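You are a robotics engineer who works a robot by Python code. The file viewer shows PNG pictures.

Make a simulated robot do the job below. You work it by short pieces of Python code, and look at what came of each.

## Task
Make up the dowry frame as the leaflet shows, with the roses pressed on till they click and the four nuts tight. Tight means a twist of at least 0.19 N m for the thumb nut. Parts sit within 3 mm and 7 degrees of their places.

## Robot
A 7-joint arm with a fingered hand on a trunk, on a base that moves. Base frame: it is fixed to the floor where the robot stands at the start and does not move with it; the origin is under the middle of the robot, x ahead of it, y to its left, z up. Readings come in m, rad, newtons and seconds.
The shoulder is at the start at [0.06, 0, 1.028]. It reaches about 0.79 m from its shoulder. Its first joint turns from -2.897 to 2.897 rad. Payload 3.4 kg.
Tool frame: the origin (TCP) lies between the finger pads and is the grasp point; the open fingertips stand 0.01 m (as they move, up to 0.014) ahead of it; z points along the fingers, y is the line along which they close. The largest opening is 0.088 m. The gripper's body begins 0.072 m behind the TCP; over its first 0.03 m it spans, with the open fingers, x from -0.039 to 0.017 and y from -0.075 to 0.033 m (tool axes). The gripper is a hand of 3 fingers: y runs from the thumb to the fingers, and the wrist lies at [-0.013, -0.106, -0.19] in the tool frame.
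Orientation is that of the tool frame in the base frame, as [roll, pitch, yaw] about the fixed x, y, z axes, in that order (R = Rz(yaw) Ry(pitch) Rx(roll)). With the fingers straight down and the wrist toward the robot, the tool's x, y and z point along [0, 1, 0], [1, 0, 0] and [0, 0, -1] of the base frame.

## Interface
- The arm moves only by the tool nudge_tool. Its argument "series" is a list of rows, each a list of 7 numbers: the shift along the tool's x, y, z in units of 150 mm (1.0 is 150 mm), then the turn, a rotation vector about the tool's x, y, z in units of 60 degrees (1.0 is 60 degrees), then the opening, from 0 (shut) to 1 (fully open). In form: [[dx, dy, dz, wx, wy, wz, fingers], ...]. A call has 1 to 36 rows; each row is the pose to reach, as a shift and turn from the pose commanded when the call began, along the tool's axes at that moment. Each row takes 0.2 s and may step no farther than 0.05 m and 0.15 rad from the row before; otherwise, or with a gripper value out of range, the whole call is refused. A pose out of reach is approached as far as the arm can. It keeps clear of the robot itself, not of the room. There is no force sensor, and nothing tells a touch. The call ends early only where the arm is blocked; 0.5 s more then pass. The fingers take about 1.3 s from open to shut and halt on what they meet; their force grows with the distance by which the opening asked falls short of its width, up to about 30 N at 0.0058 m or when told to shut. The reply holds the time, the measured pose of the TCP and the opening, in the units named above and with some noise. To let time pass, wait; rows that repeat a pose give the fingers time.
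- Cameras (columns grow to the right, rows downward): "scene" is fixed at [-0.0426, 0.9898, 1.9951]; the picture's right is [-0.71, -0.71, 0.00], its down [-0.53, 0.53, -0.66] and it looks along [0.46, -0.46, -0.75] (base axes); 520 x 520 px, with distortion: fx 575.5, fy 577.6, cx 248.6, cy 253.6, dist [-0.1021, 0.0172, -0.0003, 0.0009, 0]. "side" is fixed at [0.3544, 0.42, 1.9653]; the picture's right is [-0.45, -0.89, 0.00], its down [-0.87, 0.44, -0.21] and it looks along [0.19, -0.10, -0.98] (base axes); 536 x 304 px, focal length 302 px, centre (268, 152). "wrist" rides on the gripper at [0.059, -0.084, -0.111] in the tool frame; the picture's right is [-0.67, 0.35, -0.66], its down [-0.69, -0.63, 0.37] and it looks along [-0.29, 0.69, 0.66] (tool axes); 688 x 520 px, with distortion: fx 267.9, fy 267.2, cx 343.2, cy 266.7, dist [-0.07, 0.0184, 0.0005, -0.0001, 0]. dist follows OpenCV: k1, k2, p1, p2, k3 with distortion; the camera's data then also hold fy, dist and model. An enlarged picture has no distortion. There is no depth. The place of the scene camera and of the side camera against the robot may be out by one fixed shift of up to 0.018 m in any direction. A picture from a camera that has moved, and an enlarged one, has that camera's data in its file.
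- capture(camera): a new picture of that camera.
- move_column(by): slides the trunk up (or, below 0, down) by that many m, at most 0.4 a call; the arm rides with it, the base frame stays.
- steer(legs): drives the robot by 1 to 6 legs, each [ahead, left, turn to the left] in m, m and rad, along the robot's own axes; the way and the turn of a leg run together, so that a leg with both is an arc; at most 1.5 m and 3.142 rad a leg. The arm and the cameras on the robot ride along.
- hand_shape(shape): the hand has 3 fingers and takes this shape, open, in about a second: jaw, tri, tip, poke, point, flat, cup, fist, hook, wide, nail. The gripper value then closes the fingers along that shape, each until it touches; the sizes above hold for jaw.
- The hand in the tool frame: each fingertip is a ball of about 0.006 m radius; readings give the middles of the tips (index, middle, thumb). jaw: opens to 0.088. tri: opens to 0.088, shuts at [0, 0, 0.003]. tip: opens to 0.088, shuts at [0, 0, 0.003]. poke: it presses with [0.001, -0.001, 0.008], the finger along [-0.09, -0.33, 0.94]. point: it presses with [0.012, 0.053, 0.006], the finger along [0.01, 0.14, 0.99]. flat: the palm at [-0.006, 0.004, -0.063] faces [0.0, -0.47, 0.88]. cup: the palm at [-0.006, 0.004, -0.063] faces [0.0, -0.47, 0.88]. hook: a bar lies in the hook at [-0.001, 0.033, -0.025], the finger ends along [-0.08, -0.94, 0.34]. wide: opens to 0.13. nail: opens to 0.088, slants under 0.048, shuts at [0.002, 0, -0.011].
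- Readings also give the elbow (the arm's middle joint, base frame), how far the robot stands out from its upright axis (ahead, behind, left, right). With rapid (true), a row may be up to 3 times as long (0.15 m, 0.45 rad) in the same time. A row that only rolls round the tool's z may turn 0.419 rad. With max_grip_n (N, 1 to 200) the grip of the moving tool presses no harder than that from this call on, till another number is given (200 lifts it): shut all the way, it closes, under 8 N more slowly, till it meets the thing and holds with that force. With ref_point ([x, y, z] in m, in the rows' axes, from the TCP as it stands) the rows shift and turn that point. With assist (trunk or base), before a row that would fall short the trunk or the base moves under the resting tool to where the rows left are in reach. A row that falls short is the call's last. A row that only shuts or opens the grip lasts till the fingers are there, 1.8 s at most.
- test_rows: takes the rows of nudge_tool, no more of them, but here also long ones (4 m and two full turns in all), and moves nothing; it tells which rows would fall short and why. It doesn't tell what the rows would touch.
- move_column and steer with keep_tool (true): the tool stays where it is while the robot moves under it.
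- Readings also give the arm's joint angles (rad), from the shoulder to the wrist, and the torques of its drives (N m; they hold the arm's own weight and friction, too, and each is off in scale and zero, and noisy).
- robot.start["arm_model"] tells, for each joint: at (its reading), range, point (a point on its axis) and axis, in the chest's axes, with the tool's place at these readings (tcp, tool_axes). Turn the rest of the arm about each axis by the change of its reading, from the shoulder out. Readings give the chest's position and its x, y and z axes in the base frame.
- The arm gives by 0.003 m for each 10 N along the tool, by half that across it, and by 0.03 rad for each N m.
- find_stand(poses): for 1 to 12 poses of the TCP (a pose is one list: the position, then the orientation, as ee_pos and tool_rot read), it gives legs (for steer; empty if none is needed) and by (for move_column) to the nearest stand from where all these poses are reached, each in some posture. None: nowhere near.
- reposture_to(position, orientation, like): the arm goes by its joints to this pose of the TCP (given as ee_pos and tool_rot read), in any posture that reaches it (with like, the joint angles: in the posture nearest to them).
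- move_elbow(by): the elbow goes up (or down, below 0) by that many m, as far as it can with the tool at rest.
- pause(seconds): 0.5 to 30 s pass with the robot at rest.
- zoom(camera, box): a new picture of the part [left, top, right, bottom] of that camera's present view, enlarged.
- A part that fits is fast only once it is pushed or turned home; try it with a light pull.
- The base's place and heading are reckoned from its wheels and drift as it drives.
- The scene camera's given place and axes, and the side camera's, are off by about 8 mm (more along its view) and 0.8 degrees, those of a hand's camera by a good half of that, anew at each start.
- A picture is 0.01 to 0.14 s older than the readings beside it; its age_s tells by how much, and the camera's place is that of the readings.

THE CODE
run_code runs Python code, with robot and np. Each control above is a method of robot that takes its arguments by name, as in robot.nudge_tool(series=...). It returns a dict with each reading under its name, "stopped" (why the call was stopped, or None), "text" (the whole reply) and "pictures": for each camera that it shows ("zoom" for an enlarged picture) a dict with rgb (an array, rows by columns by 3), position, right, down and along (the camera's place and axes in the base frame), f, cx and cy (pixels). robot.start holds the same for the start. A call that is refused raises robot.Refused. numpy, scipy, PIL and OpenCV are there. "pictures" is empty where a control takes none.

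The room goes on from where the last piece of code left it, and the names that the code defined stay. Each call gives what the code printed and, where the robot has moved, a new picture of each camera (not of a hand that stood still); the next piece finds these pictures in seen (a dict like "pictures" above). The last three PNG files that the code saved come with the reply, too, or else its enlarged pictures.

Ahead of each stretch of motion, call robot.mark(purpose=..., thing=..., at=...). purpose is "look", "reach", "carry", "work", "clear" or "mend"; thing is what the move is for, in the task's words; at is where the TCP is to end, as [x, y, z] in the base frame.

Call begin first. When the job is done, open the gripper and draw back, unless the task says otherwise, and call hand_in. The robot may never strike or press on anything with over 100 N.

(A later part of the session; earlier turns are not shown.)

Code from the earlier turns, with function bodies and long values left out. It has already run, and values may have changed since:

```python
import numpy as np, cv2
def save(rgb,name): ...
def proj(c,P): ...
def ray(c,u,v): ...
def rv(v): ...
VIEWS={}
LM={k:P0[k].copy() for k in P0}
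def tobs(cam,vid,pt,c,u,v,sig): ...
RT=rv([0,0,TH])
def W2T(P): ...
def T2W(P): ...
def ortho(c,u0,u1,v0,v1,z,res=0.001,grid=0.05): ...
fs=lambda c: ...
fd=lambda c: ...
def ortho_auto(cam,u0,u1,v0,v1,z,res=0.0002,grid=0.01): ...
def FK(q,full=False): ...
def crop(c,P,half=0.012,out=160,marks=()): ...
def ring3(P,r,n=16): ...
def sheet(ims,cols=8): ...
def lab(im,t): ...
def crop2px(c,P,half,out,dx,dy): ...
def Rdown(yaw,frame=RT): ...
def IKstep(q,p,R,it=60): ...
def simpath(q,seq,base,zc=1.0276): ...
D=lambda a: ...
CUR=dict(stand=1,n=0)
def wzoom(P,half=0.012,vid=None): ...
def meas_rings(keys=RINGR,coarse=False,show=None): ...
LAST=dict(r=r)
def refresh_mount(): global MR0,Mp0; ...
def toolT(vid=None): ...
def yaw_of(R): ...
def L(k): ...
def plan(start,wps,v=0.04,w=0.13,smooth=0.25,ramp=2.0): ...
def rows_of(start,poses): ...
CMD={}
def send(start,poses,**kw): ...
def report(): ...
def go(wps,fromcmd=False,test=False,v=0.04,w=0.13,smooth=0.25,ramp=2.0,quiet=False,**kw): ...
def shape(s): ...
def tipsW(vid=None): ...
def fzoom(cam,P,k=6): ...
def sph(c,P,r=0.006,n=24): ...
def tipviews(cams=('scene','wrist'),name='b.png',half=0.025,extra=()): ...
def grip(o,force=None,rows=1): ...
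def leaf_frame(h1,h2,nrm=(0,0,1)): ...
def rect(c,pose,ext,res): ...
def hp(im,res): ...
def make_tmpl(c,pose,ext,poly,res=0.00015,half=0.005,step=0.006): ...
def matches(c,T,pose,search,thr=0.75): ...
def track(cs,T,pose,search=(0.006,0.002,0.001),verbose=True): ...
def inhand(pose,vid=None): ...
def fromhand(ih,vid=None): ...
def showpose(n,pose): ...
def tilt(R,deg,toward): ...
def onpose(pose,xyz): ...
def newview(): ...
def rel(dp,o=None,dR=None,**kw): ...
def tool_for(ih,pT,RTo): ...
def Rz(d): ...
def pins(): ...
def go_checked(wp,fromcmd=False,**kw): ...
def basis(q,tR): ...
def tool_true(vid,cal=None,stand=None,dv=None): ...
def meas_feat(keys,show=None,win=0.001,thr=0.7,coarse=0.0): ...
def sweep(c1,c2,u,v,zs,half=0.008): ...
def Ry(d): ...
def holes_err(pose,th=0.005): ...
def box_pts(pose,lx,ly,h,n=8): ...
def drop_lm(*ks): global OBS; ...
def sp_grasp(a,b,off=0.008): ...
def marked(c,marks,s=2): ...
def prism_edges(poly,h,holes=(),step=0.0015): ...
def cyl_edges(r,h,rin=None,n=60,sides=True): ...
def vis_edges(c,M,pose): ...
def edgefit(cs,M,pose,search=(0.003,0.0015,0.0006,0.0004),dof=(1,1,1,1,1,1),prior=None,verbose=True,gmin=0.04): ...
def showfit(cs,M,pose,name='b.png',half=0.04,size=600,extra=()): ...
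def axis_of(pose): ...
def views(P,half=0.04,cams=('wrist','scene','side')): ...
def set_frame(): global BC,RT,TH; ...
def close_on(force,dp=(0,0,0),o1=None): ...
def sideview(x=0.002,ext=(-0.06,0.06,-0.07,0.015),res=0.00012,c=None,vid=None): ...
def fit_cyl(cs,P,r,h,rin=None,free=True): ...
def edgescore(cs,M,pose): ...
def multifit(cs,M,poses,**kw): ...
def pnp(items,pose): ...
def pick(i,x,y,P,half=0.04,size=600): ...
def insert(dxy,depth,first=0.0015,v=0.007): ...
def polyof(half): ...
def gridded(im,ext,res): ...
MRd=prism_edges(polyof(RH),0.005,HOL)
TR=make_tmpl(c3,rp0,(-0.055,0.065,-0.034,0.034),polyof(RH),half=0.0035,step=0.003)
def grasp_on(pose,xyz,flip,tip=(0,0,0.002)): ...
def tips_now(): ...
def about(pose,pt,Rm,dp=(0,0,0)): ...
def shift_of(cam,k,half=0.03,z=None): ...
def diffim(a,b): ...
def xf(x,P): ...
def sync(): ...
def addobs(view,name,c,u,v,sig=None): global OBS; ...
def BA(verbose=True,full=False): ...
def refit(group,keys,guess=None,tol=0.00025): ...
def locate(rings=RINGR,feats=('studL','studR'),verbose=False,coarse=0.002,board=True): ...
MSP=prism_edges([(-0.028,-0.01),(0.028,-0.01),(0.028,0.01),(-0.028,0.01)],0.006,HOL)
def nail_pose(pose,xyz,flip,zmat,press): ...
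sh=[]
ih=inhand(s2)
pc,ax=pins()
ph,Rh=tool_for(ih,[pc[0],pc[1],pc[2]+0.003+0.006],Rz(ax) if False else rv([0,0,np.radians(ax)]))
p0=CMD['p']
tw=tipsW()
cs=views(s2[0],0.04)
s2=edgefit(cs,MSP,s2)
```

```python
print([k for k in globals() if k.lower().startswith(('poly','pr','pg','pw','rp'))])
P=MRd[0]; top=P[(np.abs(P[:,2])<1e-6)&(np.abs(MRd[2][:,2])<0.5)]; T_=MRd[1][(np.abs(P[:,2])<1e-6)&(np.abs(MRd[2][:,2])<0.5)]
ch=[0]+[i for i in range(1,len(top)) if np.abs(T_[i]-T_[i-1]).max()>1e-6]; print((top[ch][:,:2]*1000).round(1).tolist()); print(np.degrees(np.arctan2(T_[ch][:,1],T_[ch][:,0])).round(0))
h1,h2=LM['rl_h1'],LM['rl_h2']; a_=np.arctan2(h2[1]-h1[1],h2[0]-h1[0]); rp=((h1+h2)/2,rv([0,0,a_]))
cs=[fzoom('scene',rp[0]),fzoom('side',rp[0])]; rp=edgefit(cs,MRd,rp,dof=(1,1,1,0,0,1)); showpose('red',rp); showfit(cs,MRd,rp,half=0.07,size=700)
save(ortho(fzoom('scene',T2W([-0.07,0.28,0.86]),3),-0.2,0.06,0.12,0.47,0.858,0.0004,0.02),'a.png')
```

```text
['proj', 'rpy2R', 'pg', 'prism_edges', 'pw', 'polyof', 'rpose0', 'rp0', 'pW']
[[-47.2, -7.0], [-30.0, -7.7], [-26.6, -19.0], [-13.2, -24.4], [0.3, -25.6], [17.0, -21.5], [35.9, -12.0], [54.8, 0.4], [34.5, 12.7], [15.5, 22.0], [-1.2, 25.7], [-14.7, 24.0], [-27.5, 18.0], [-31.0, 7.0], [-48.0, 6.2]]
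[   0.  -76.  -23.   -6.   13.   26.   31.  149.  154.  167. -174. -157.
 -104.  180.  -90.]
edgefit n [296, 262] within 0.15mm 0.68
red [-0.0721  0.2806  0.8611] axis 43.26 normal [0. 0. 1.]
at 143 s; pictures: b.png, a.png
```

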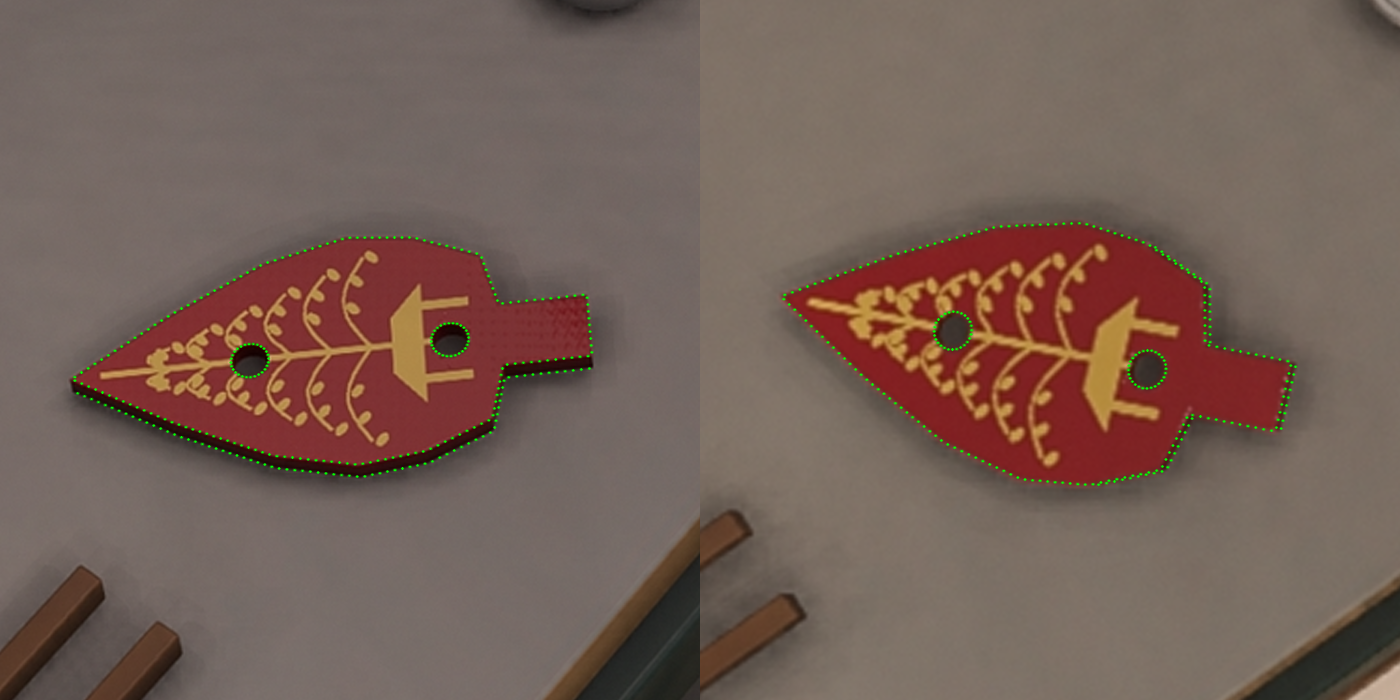

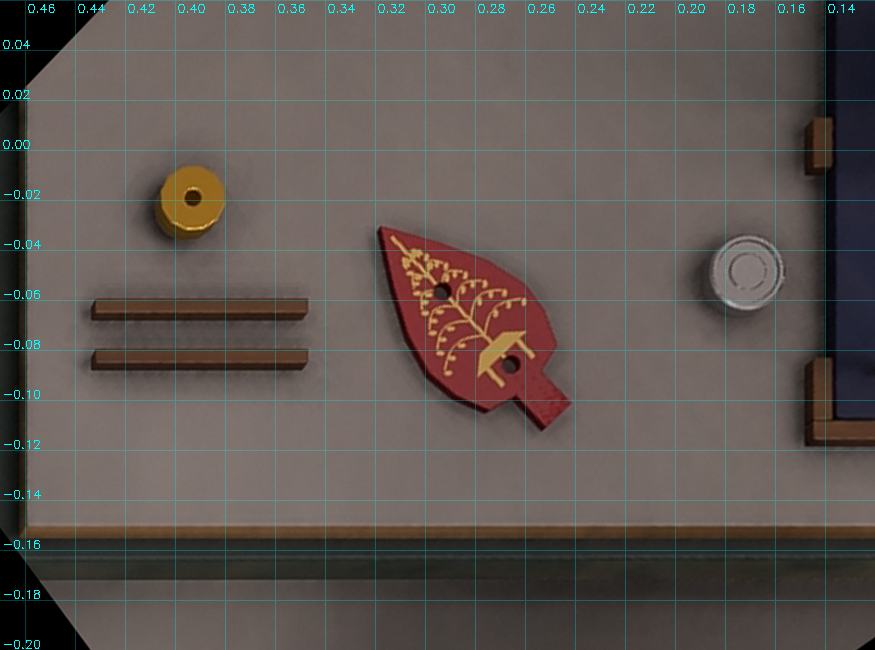

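```python
pg,Rg=grasp_on(rp,[0.0015,0,0.0014],False,tip=(0,0,0.003)); print(pg,yaw_of(Rg))
p0=CMD['p'].copy(); R0=CMD['R']
robot.mark(purpose='clear',thing='second spacer',at=list(T2W(p0+[0,0,0.03])))
send((p0,R0,0.0),[(p0,R0,0.3),(p0+[0,0,0.002],R0,0.36),(p0+[0,0,0.014],R0,0.4)])
robot.mark(purpose='reach',thing='red leaf',at=list(T2W(pg)))
go_checked([(np.r_[0,0.015,0.94],D(-88),0.5),(np.r_[-0.04,0.18,0.94],D(-60),0.68),(pg+[0,-0.005,0.035],Rg,0.68),(pg+[0,0,0.006],Rg,0.68)],fromcmd=True,v=0.04,quiet=True)
sh=[]; meas_feat(['rl_h1','rl_h2','nut3','nut2','postNL_top','postFL_top'],sh,win=0.0008,coarse=0.003); meas_rings(show=sh); BA(); report(); save(sheet(sh),'a.png')
cs=views(rp[0],0.07); rp=edgefit(cs,MRd,rp,dof=(1,1,1,0,0,1)); showpose('red',rp)
tw=tipsW(); print('tips in leaf frame mm',((tw-rp[0])@rp[1]*1000).round(2))
save(sheet([crop(c,rp[0],0.06,520,[(rp[0]+vis_edges(c,MRd,rp)[0]@rp[1].T,(0,255,0))]+[(sph(c,t),(0,255,255)) for t in tw]) for c in cs],3),'b.png')
g=(T2W([pc[0],pc[1],0.894]),RT); c2=[fzoom('scene',g[0]),fzoom('side',g[0])]; s2=edgefit(c2,MSP,g); showpose('s2',s2); showfit(c2,MSP,s2,'c.png',half=0.06,size=600)
```

```text
[-0.07103525  0.2816572   0.86547667] -46.73910406746441
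chi2 obs 94.7 prior 172.4 n 283 mount [ 2.2  3.7 -2.2 -3.5 -1.4 -3.1]
dv [-0.07  0.15 -0.38  0.44  0.38  1.09] n 4
  outlier w37 ringSL [ 0.11 -0.34]
t 148.5 tool [-0.0696  0.282   0.8726] yaw -46.8 z [ 0.     0.002 -1.   ] | err mm [1.44 0.34 1.14] mrad [ 2.3 -0.3 -1. ] gap 0.0588 q [-0.54  0.29  0.24  2.13 -0.91  0.98  2.21] tips [[0.005, 0.0367, 0.0031], [-0.0104, 0.0363, 0.0038], [0.0005, -0.0356, 0.0022]]
edgefit n [216, 153, 197] within 0.15mm 0.41
red [-0.0722  0.2806  0.8614] axis 43.21 normal [0. 0. 1.]
tips in leaf frame mm [[  7.83 -37.49   8.05]
 [ -7.57 -37.09   7.33]
 [  3.34  34.81   9.05]]
edgefit n [204, 205] within 0.15mm 0.47
s2 [-1.500e-03 -7.000e-04  8.941e-01] axis -0.46 normal [ 0.013 -0.023  1.   ]
at 148 s; pictures: scene, wrist, side, a.png, b.png, c.png
```

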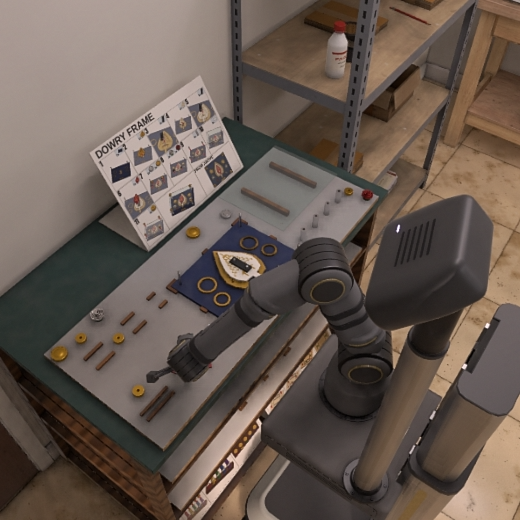

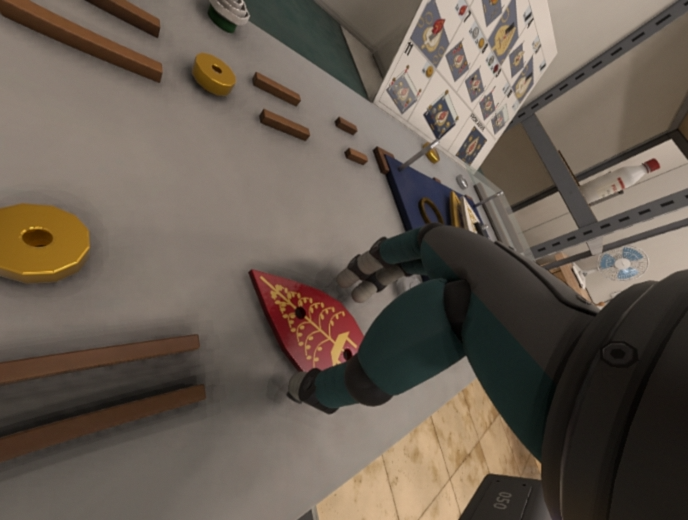

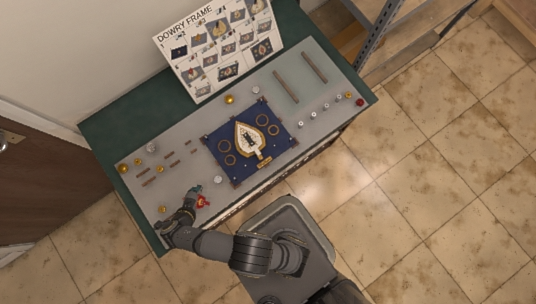

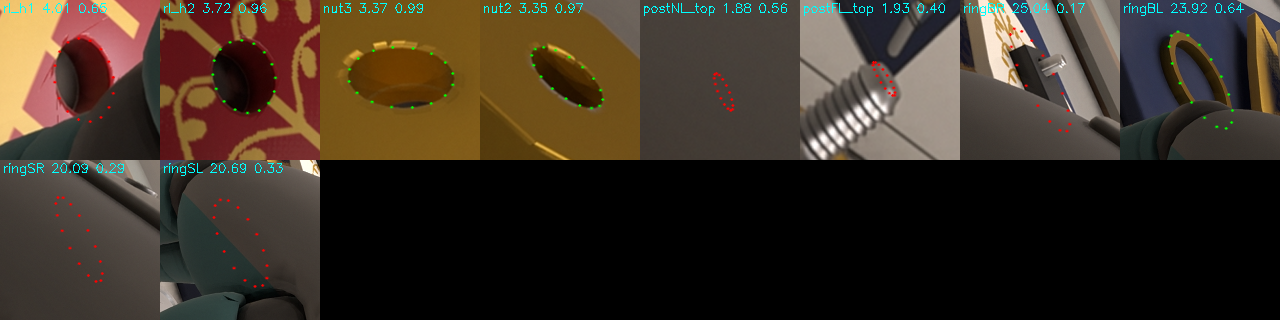

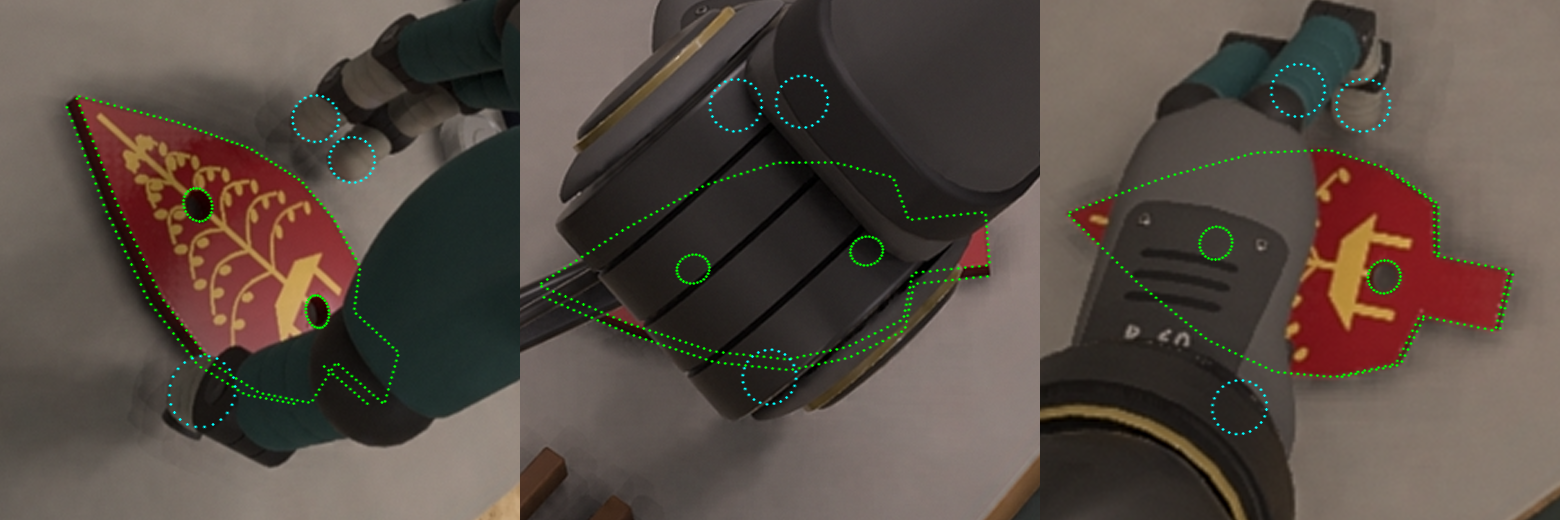

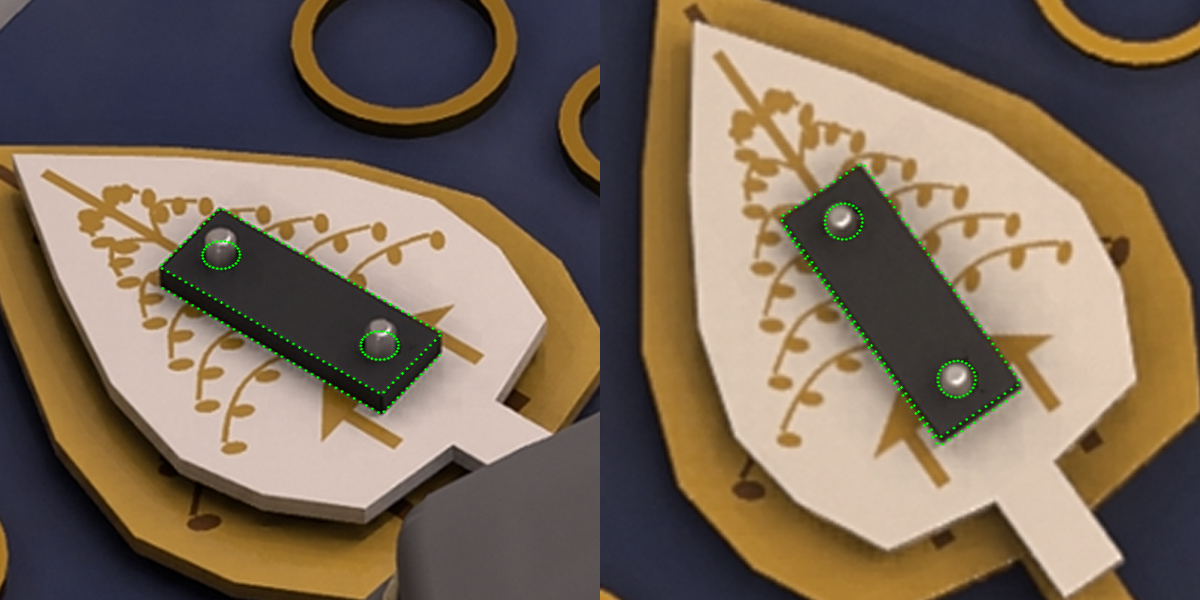

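```python
drop_lm('rl_h1','rl_h2')
Ro=RT.T@rp[1]; dR=rv(Ro[:,0]*np.radians(-0.8))   # thumb side (leaf +y) down
p1=CMD['p']+Ro@np.array([-0.001,0.0012,-0.0063]); R1=dR@CMD['R']
st=(CMD['p'],CMD['R'],0.68)
send(st,[((CMD['p']+p1)/2,R1,0.68),(p1,R1,0.68),(p1,R1,0.68),(p1,R1,0.0)],max_grip_n=1.5); newview()
def redlook(feats=('nut3','nut2'),dof=(1,1,1,1,1,1),guess=None,rings=False,name='b.png'):
    global rp
    meas_feat(feats,None,win=0.0008,coarse=0.002)
    if rings: meas_rings()
    BA(False); report()
    cs=views(rp[0] if guess is None else guess[0],0.07); rp=track(cs[0],TR,rp if guess is None else guess); showpose('track',rp)
    tw=tipsW(); print('tips in leaf frame mm',((tw-rp[0])@rp[1]*1000).round(2).tolist(),'z',W2T(tw)[:,2].round(4))
    save(sheet([crop(c,rp[0],0.06,520,[(rp[0]+vis_edges(c,MRd,rp)[0]@rp[1].T,(0,255,0))]+[(sph(c,t),(0,255,255)) for t in tw]) for c in cs],3),name); return cs
cs=redlook()
```

```text
t 150.1 tool [-0.0713  0.2817  0.8672] yaw -46.82 z [ 0.013 -0.001 -1.   ] | err mm [ 1.27 -0.14  1.97] mrad [ 9.2 -3.  -1.4] gap 0.0472 q [-0.55  0.3   0.24  2.14 -0.93  0.97  2.25] tips [[0.0047, 0.0276, 0.0026], [-0.0102, 0.0299, 0.0038], [-0.0006, -0.0313, 0.0025]]
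track n [140] of 158 med err mm 0.014
track [-0.0728  0.2808  0.8615] axis 43.44 normal [-0.001  0.001  1.   ]
tips in leaf frame mm [[6.27, -28.05, 3.33], [-8.63, -30.29, 2.02], [1.24, 30.87, 2.91]] z [0.8648 0.8635 0.8644]
at 150 s; pictures: scene, wrist, side, b.png
```

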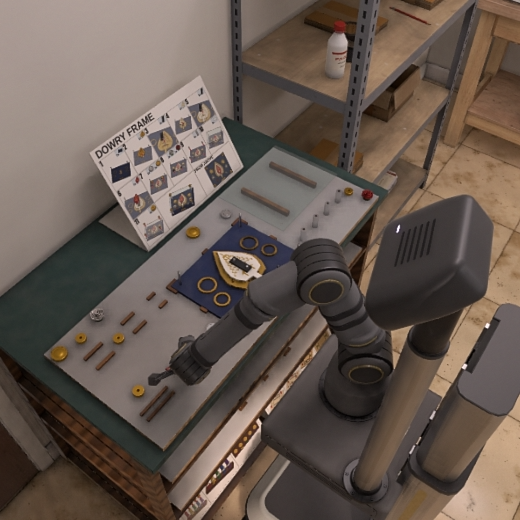

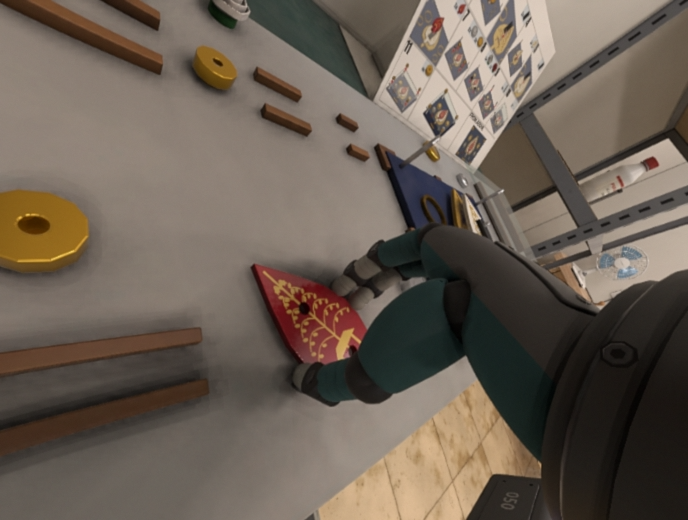

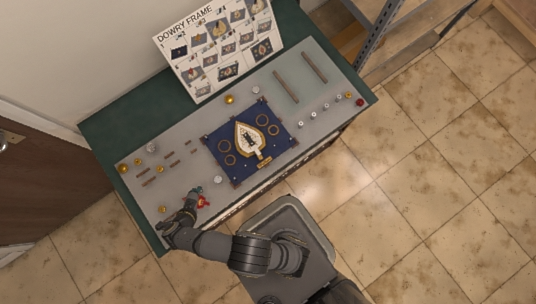

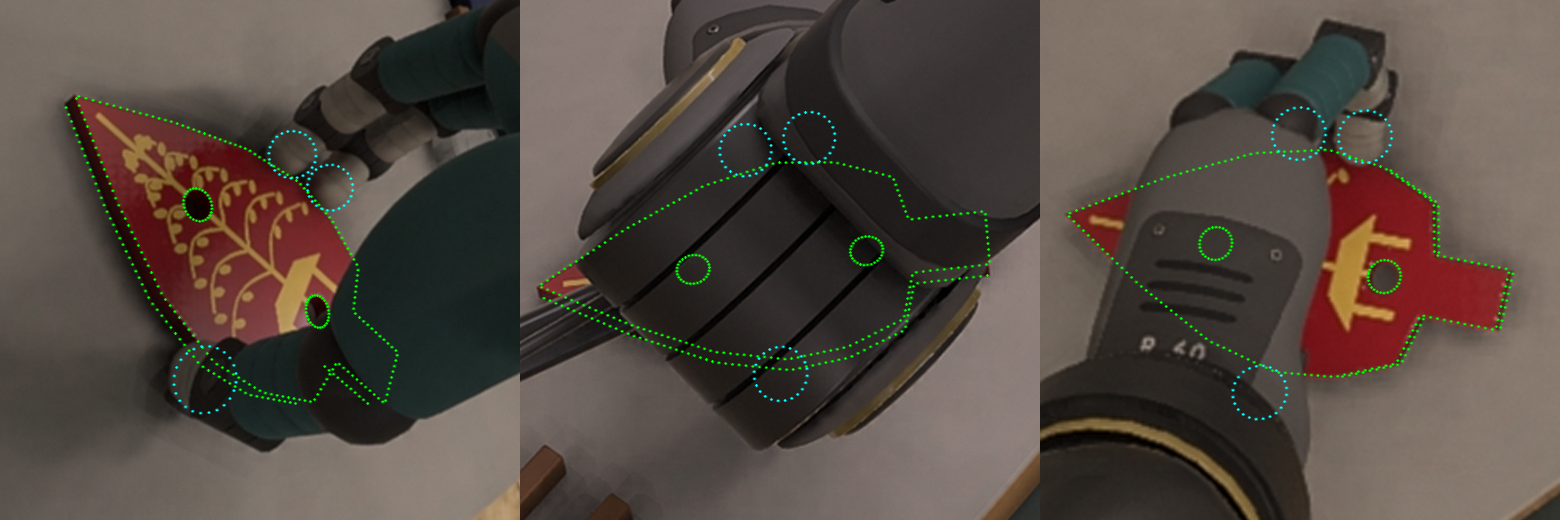

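```python
p1=CMD['p'].copy(); R1=CMD['R']
send((p1,R1,0.0),[(p1,R1,0.615),(p1+[0,0,-0.0028],R1,0.615)]); newview(); cs=redlook()
```

```text
t 151.5 tool [-0.0714  0.2818  0.8668] yaw -46.86 z [ 0.013  0.    -1.   ] | err mm [1.22 0.   4.39] mrad [10.6 -3.4 -2. ] gap 0.0541 q [-0.55  0.3   0.24  2.14 -0.93  0.97  2.25] tips [[0.005, 0.0311, 0.0031], [-0.0092, 0.0334, 0.0036], [-0.0006, -0.0356, 0.002]]
track n [144] of 158 med err mm 0.014
track [-0.073   0.281   0.8616] axis 43.5 normal [-0.001  0.001  1.   ]
tips in leaf frame mm [[6.59, -31.65, 2.39], [-7.62, -33.86, 1.77], [1.39, 35.09, 2.94]] z [0.864  0.8634 0.8645]
at 152 s; pictures: scene, wrist, side, b.png
```

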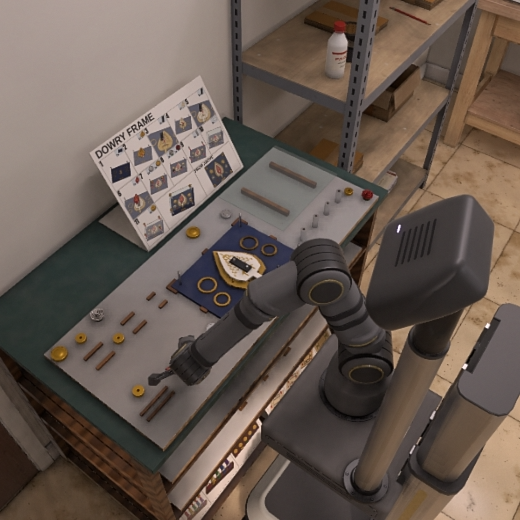

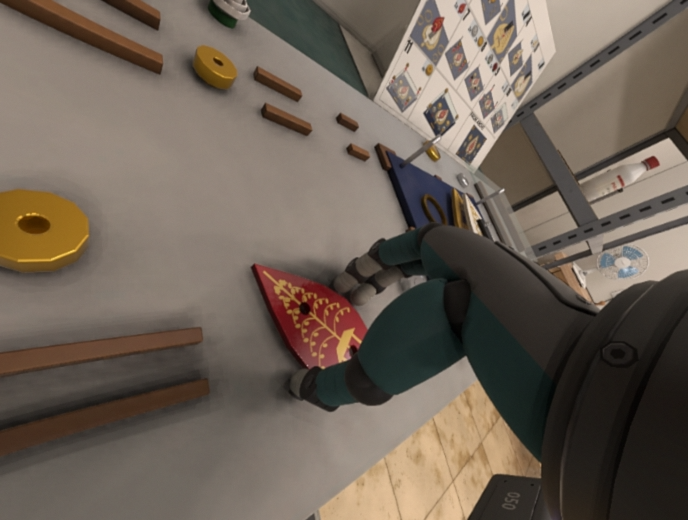

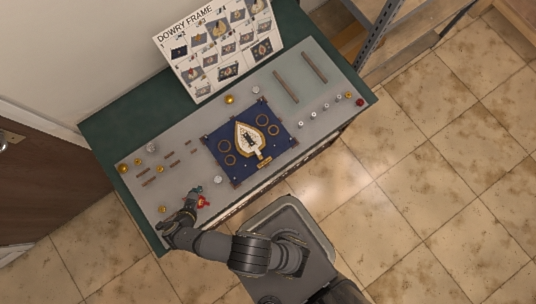

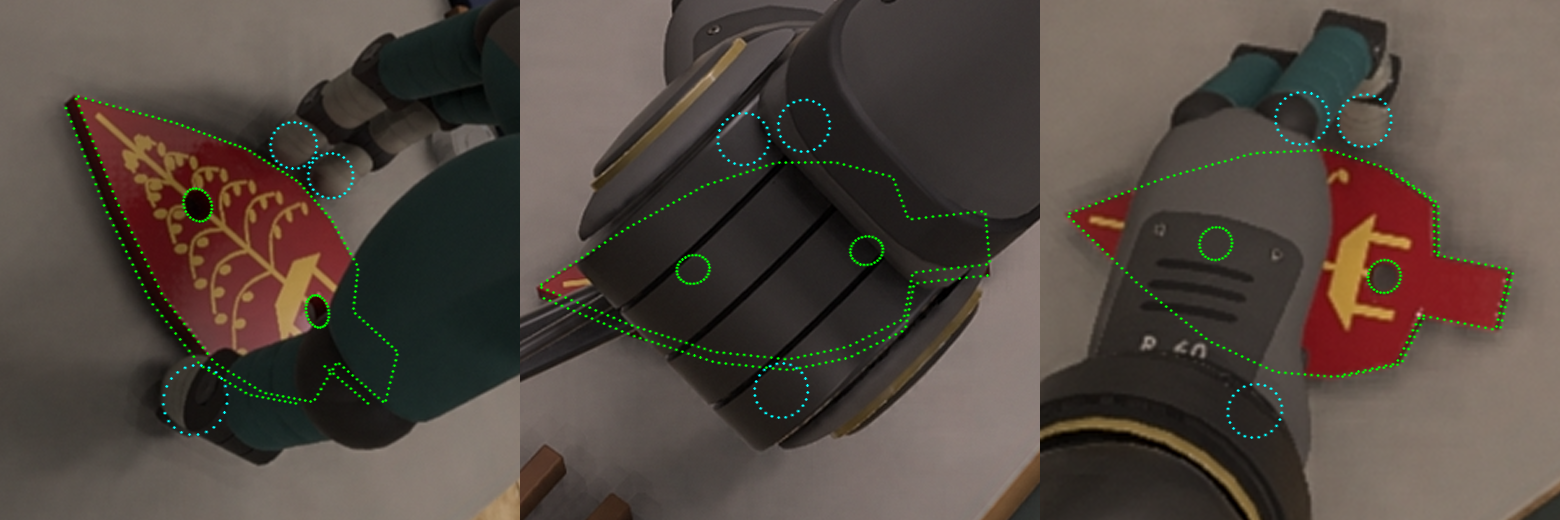

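```python
tw=tipsW(); ims=[]
for P,h in((tw[2],0.016),((tw[0]+tw[1])/2,0.022)):
    z=wzoom(P,0.012); im=crop(z,P,h,750,[(sph(z,t),(0,255,255)) for t in tw]); ims.append(np.clip(255*(im/255.)**0.6,0,255).astype(np.uint8))
save(sheet(ims,2),'b.png')
save(np.clip(255*(sideview(0.0,(-0.07,0.07,-0.05,0.02),0.0001)/255.)**0.7,0,255),'a.png')
```

```text
at 152 s; pictures: b.png, a.png
```

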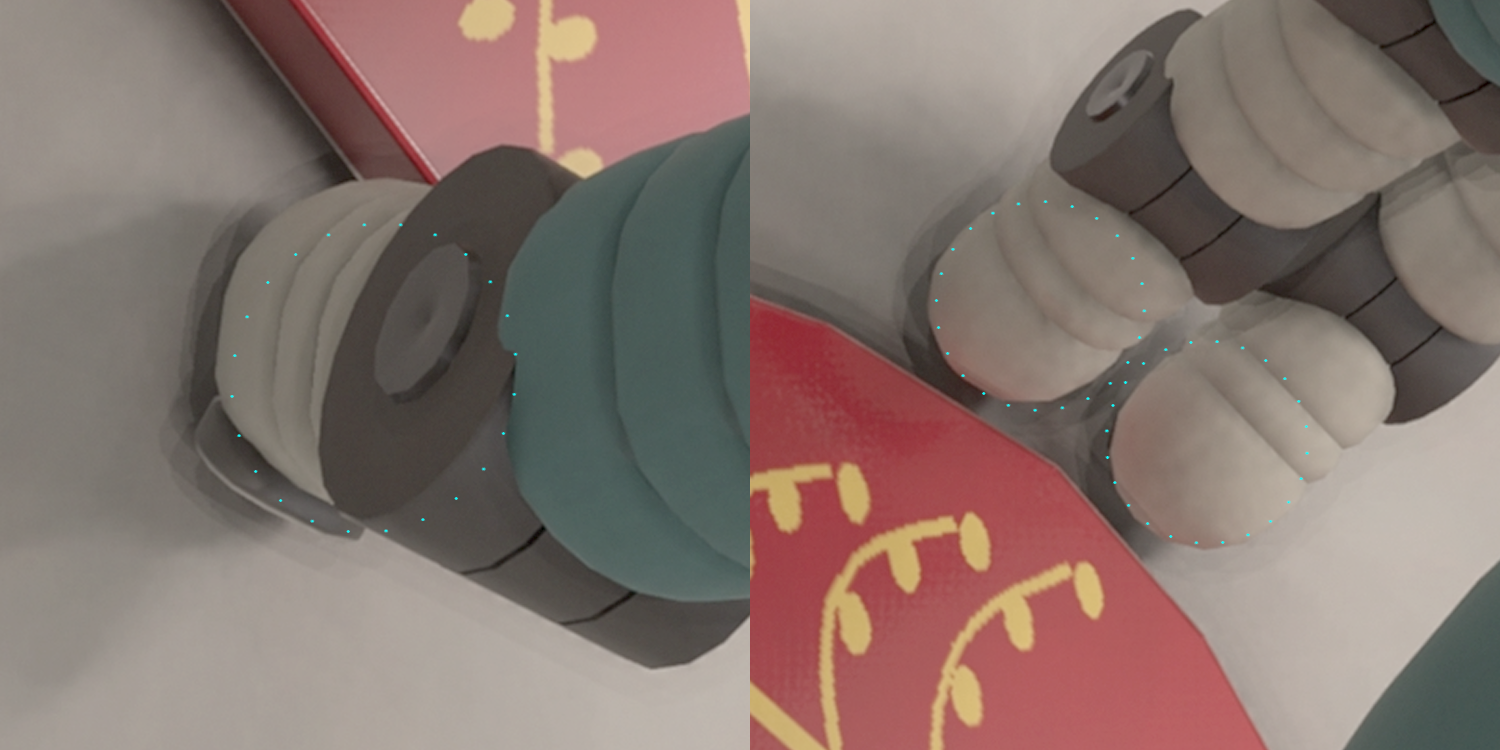

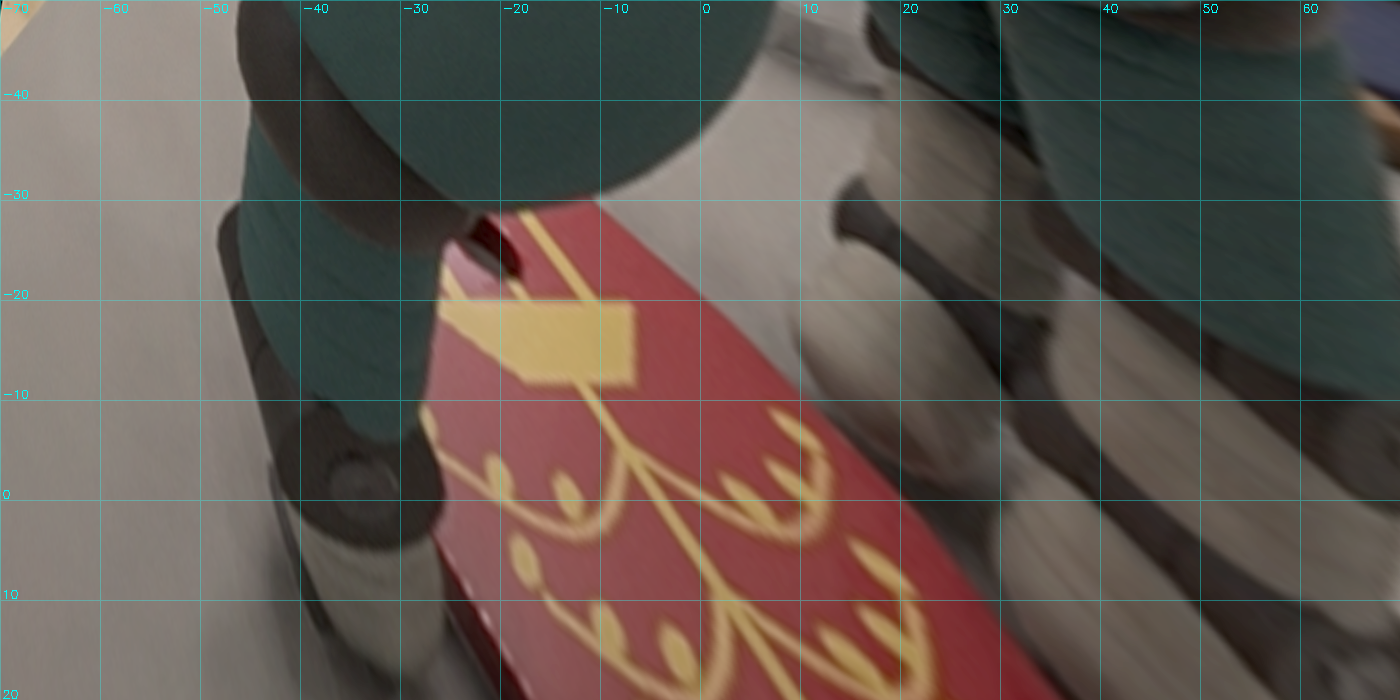

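```python
robot.mark(purpose='mend',thing='red leaf',at=list(T2W([-0.072,0.281,0.853])))
pt,Rt=toolT(); Rg=D(axis_of(rp)-90)
go([(pt+[0,0,0.007],Rg,0.7)],quiet=True)
shape('nail'); newview()
rel((0,0,-0.003),0.66,quiet=True); cs=redlook()
print(LAST['r']['fingertips'])
```

```text
nail 0.0838 [[-0.0003, 0.0494, 0.0022], [-0.0067, -0.0031, -0.0396], [-0.0003, -0.05, 0.0015]]
t 155.0 tool [-0.0717  0.2819  0.8675] yaw -46.37 z [-0.006 -0.004 -1.   ] | err mm [-0.3   0.09 -3.22] mrad [-4.3  6.   2.2] gap 0.0588 q [-0.55  0.3   0.24  2.14 -0.92  0.97  2.21] tips [[0.0004, 0.0348, -0.005], [-0.0067, -0.0031, -0.0396], [0.0, -0.0349, -0.0047]]
track n [157] of 158 med err mm 0.015
track [-0.0727  0.2809  0.8612] axis 43.44 normal [-0.001  0.002  1.   ]
tips in leaf frame mm [[1.97, -34.83, 11.23], [-5.03, 2.94, 46.0], [1.34, 34.87, 11.16]] z [0.8725 0.9072 0.8723]
[[0.0004, 0.0348, -0.005], [-0.0067, -0.0031, -0.0396], [0.0, -0.0349, -0.0047]]
at 155 s; pictures: scene, wrist, side, b.png
```

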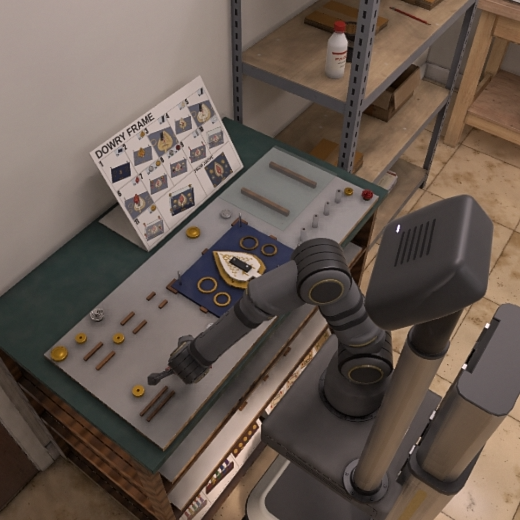

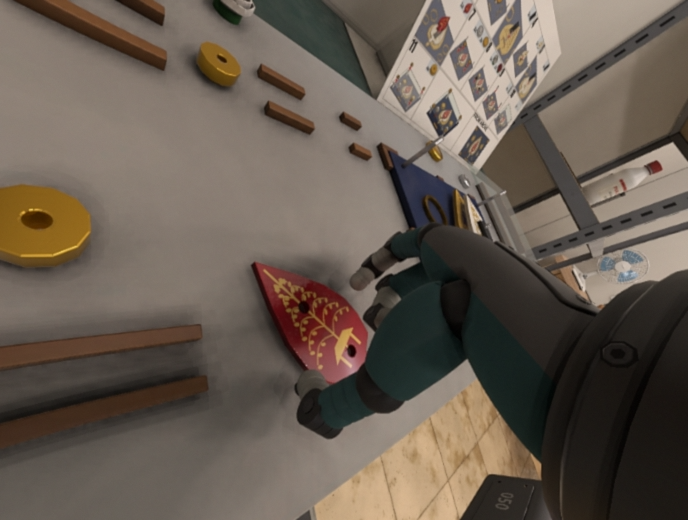

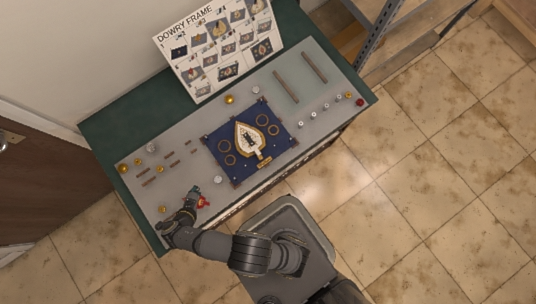

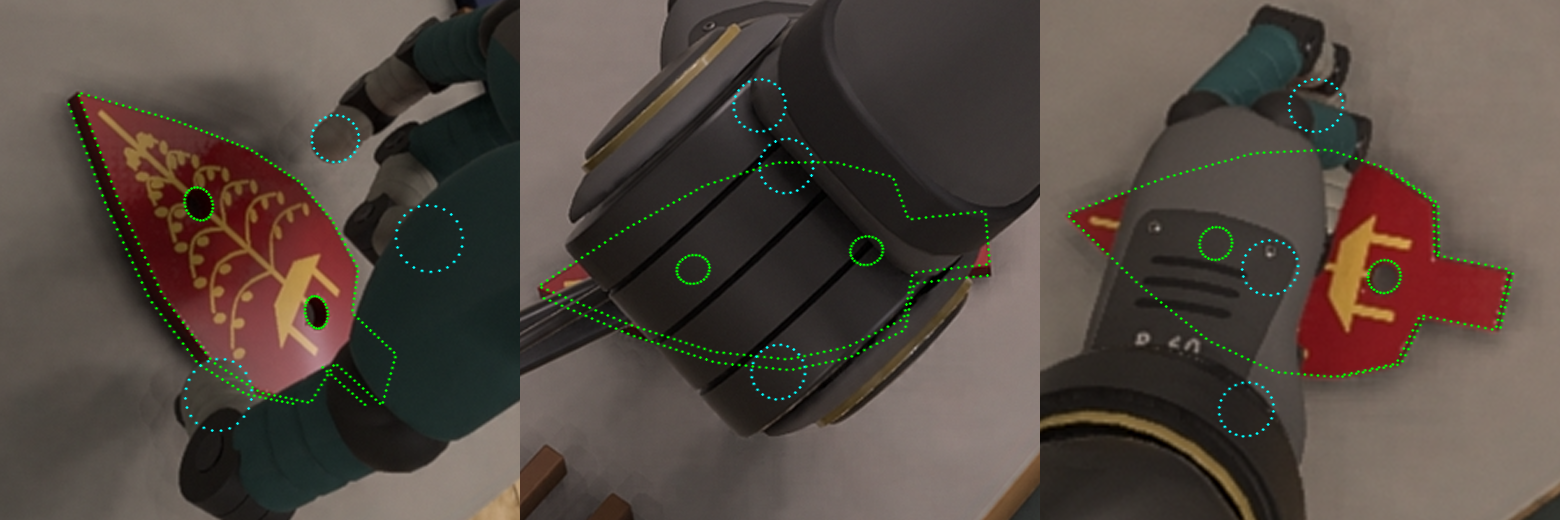

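```python
def tipzoom(name='b.png',h=(0.02,0.025),size=750,g=0.6):
    tw=tipsW(); ims=[]; zs=[]
    for P,hh in((tw[2],h[0]),(tw[0],h[1])):
        z=wzoom(P,0.016); zs.append((z,P,hh,size)); im=crop(z,P,hh,size,[(sph(z,t),(0,255,255)) for t in tw[[0,2]]]); ims.append(np.clip(255*(im/255.)**g,0,255).astype(np.uint8))
    save(sheet(ims,2),name); return zs
zs=tipzoom()
def uncrop(zz,x,y):
    c,P,half,out=zz; uv=proj(c,P)[0]; d=(np.array(P)-c['position'])@c['along']; h=half*c['f']/d; s=out/(2*h); return (np.array([x,y])+0.5)/s+uv-h
def ontool(zz,x,y,xt):
    p,R=tool_true(CUR['vid']); o,d=ray(zz[0],*uncrop(zz,x,y)); o=R.T@(o-p); d=R.T@d; return o+d*(xt-o[0])/d[0]
```

```text
at 155 s; pictures: b.png
```

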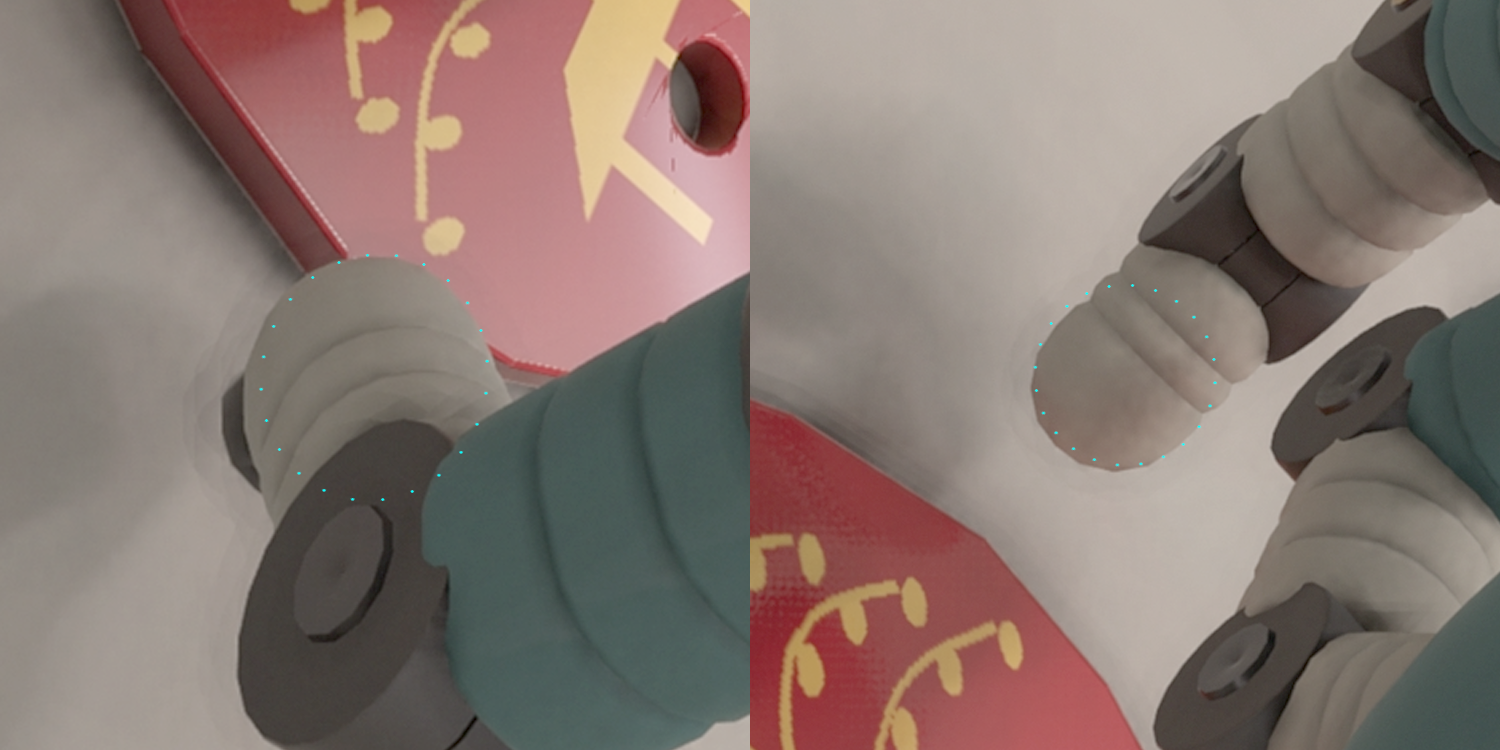

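```python
for xt in(0.007,0.0085,0.010): print('thumb DIP',(ontool(zs[0],343,572,xt)*1000).round(1))
for xt in(0.003,0.0045,0.006): print('nail front',(ontool(zs[0],238,380,xt)*1000).round(1),'back',(ontool(zs[0],240,470,xt)*1000).round(1))
for xt in(0.006,0.0075,0.009): print('index DIP',(ontool(zs[1],442,172,xt)*1000).round(1))
print(VIEWS[CUR['vid']]['tips']*1000)
```

```text
thumb DIP [  7.  -49.6 -21.6]
thumb DIP [  8.5 -50.5 -24.2]
thumb DIP [ 10.  -51.3 -26.7]
nail front [  3.  -36.3   3.5] back [  3.  -41.7  -1.4]
nail front [  4.5 -37.5   0.5] back [  4.5 -42.7  -4.2]
nail front [  6.  -38.6  -2.5] back [  6.  -43.7  -7.1]
index DIP [  6.   46.4 -11.7]
index DIP [  7.5  42.9 -14.4]
index DIP [  9.   39.5 -17.1]
[[  0.4  34.8  -5. ]
 [ -6.7  -3.1 -39.6]
 [  0.  -34.9  -4.7]]
at 155 s; pictures: none, as the robot has not moved
```

```python
pt,Rt=toolT(); Ro=RT.T@rp[1]
p1=np.r_[pt[:2]+(Ro@[-0.001,0,0])[:2],0.8543]; R1=CMD['R']
st=(CMD['p'],CMD['R'],0.66)
send(st,[(p1+[0,0,0.009],R1,0.62),(p1+[0,0,0.004],R1,0.62),(p1+[0,0,0.001],R1,0.62),(p1,R1,0.62)]); newview(); cs=redlook(); zs=tipzoom('a.png')
```

```text
t 156.2 tool [-0.0726  0.2816  0.8583] yaw -46.35 z [-0.005  0.002 -1.   ] | err mm [-0.18  0.32  3.96] mrad [1.9 5.2 2.6] gap 0.0567 q [-0.55  0.32  0.23  2.14 -0.94  0.95  2.24] tips [[-0.0002, 0.0342, -0.006], [-0.0068, -0.0031, -0.042], [-0.0019, -0.035, -0.0065]]
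track n [153] of 158 med err mm 0.016
track [-0.073   0.281   0.8613] axis 43.45 normal [ 0. -0.  1.]
tips in leaf frame mm [[0.64, -34.08, 2.81], [-6.0, 3.04, 39.0], [-1.3, 35.11, 3.63]] z [0.8641 0.9003 0.8649]
at 156 s; pictures: scene, wrist, side, b.png, a.png
```

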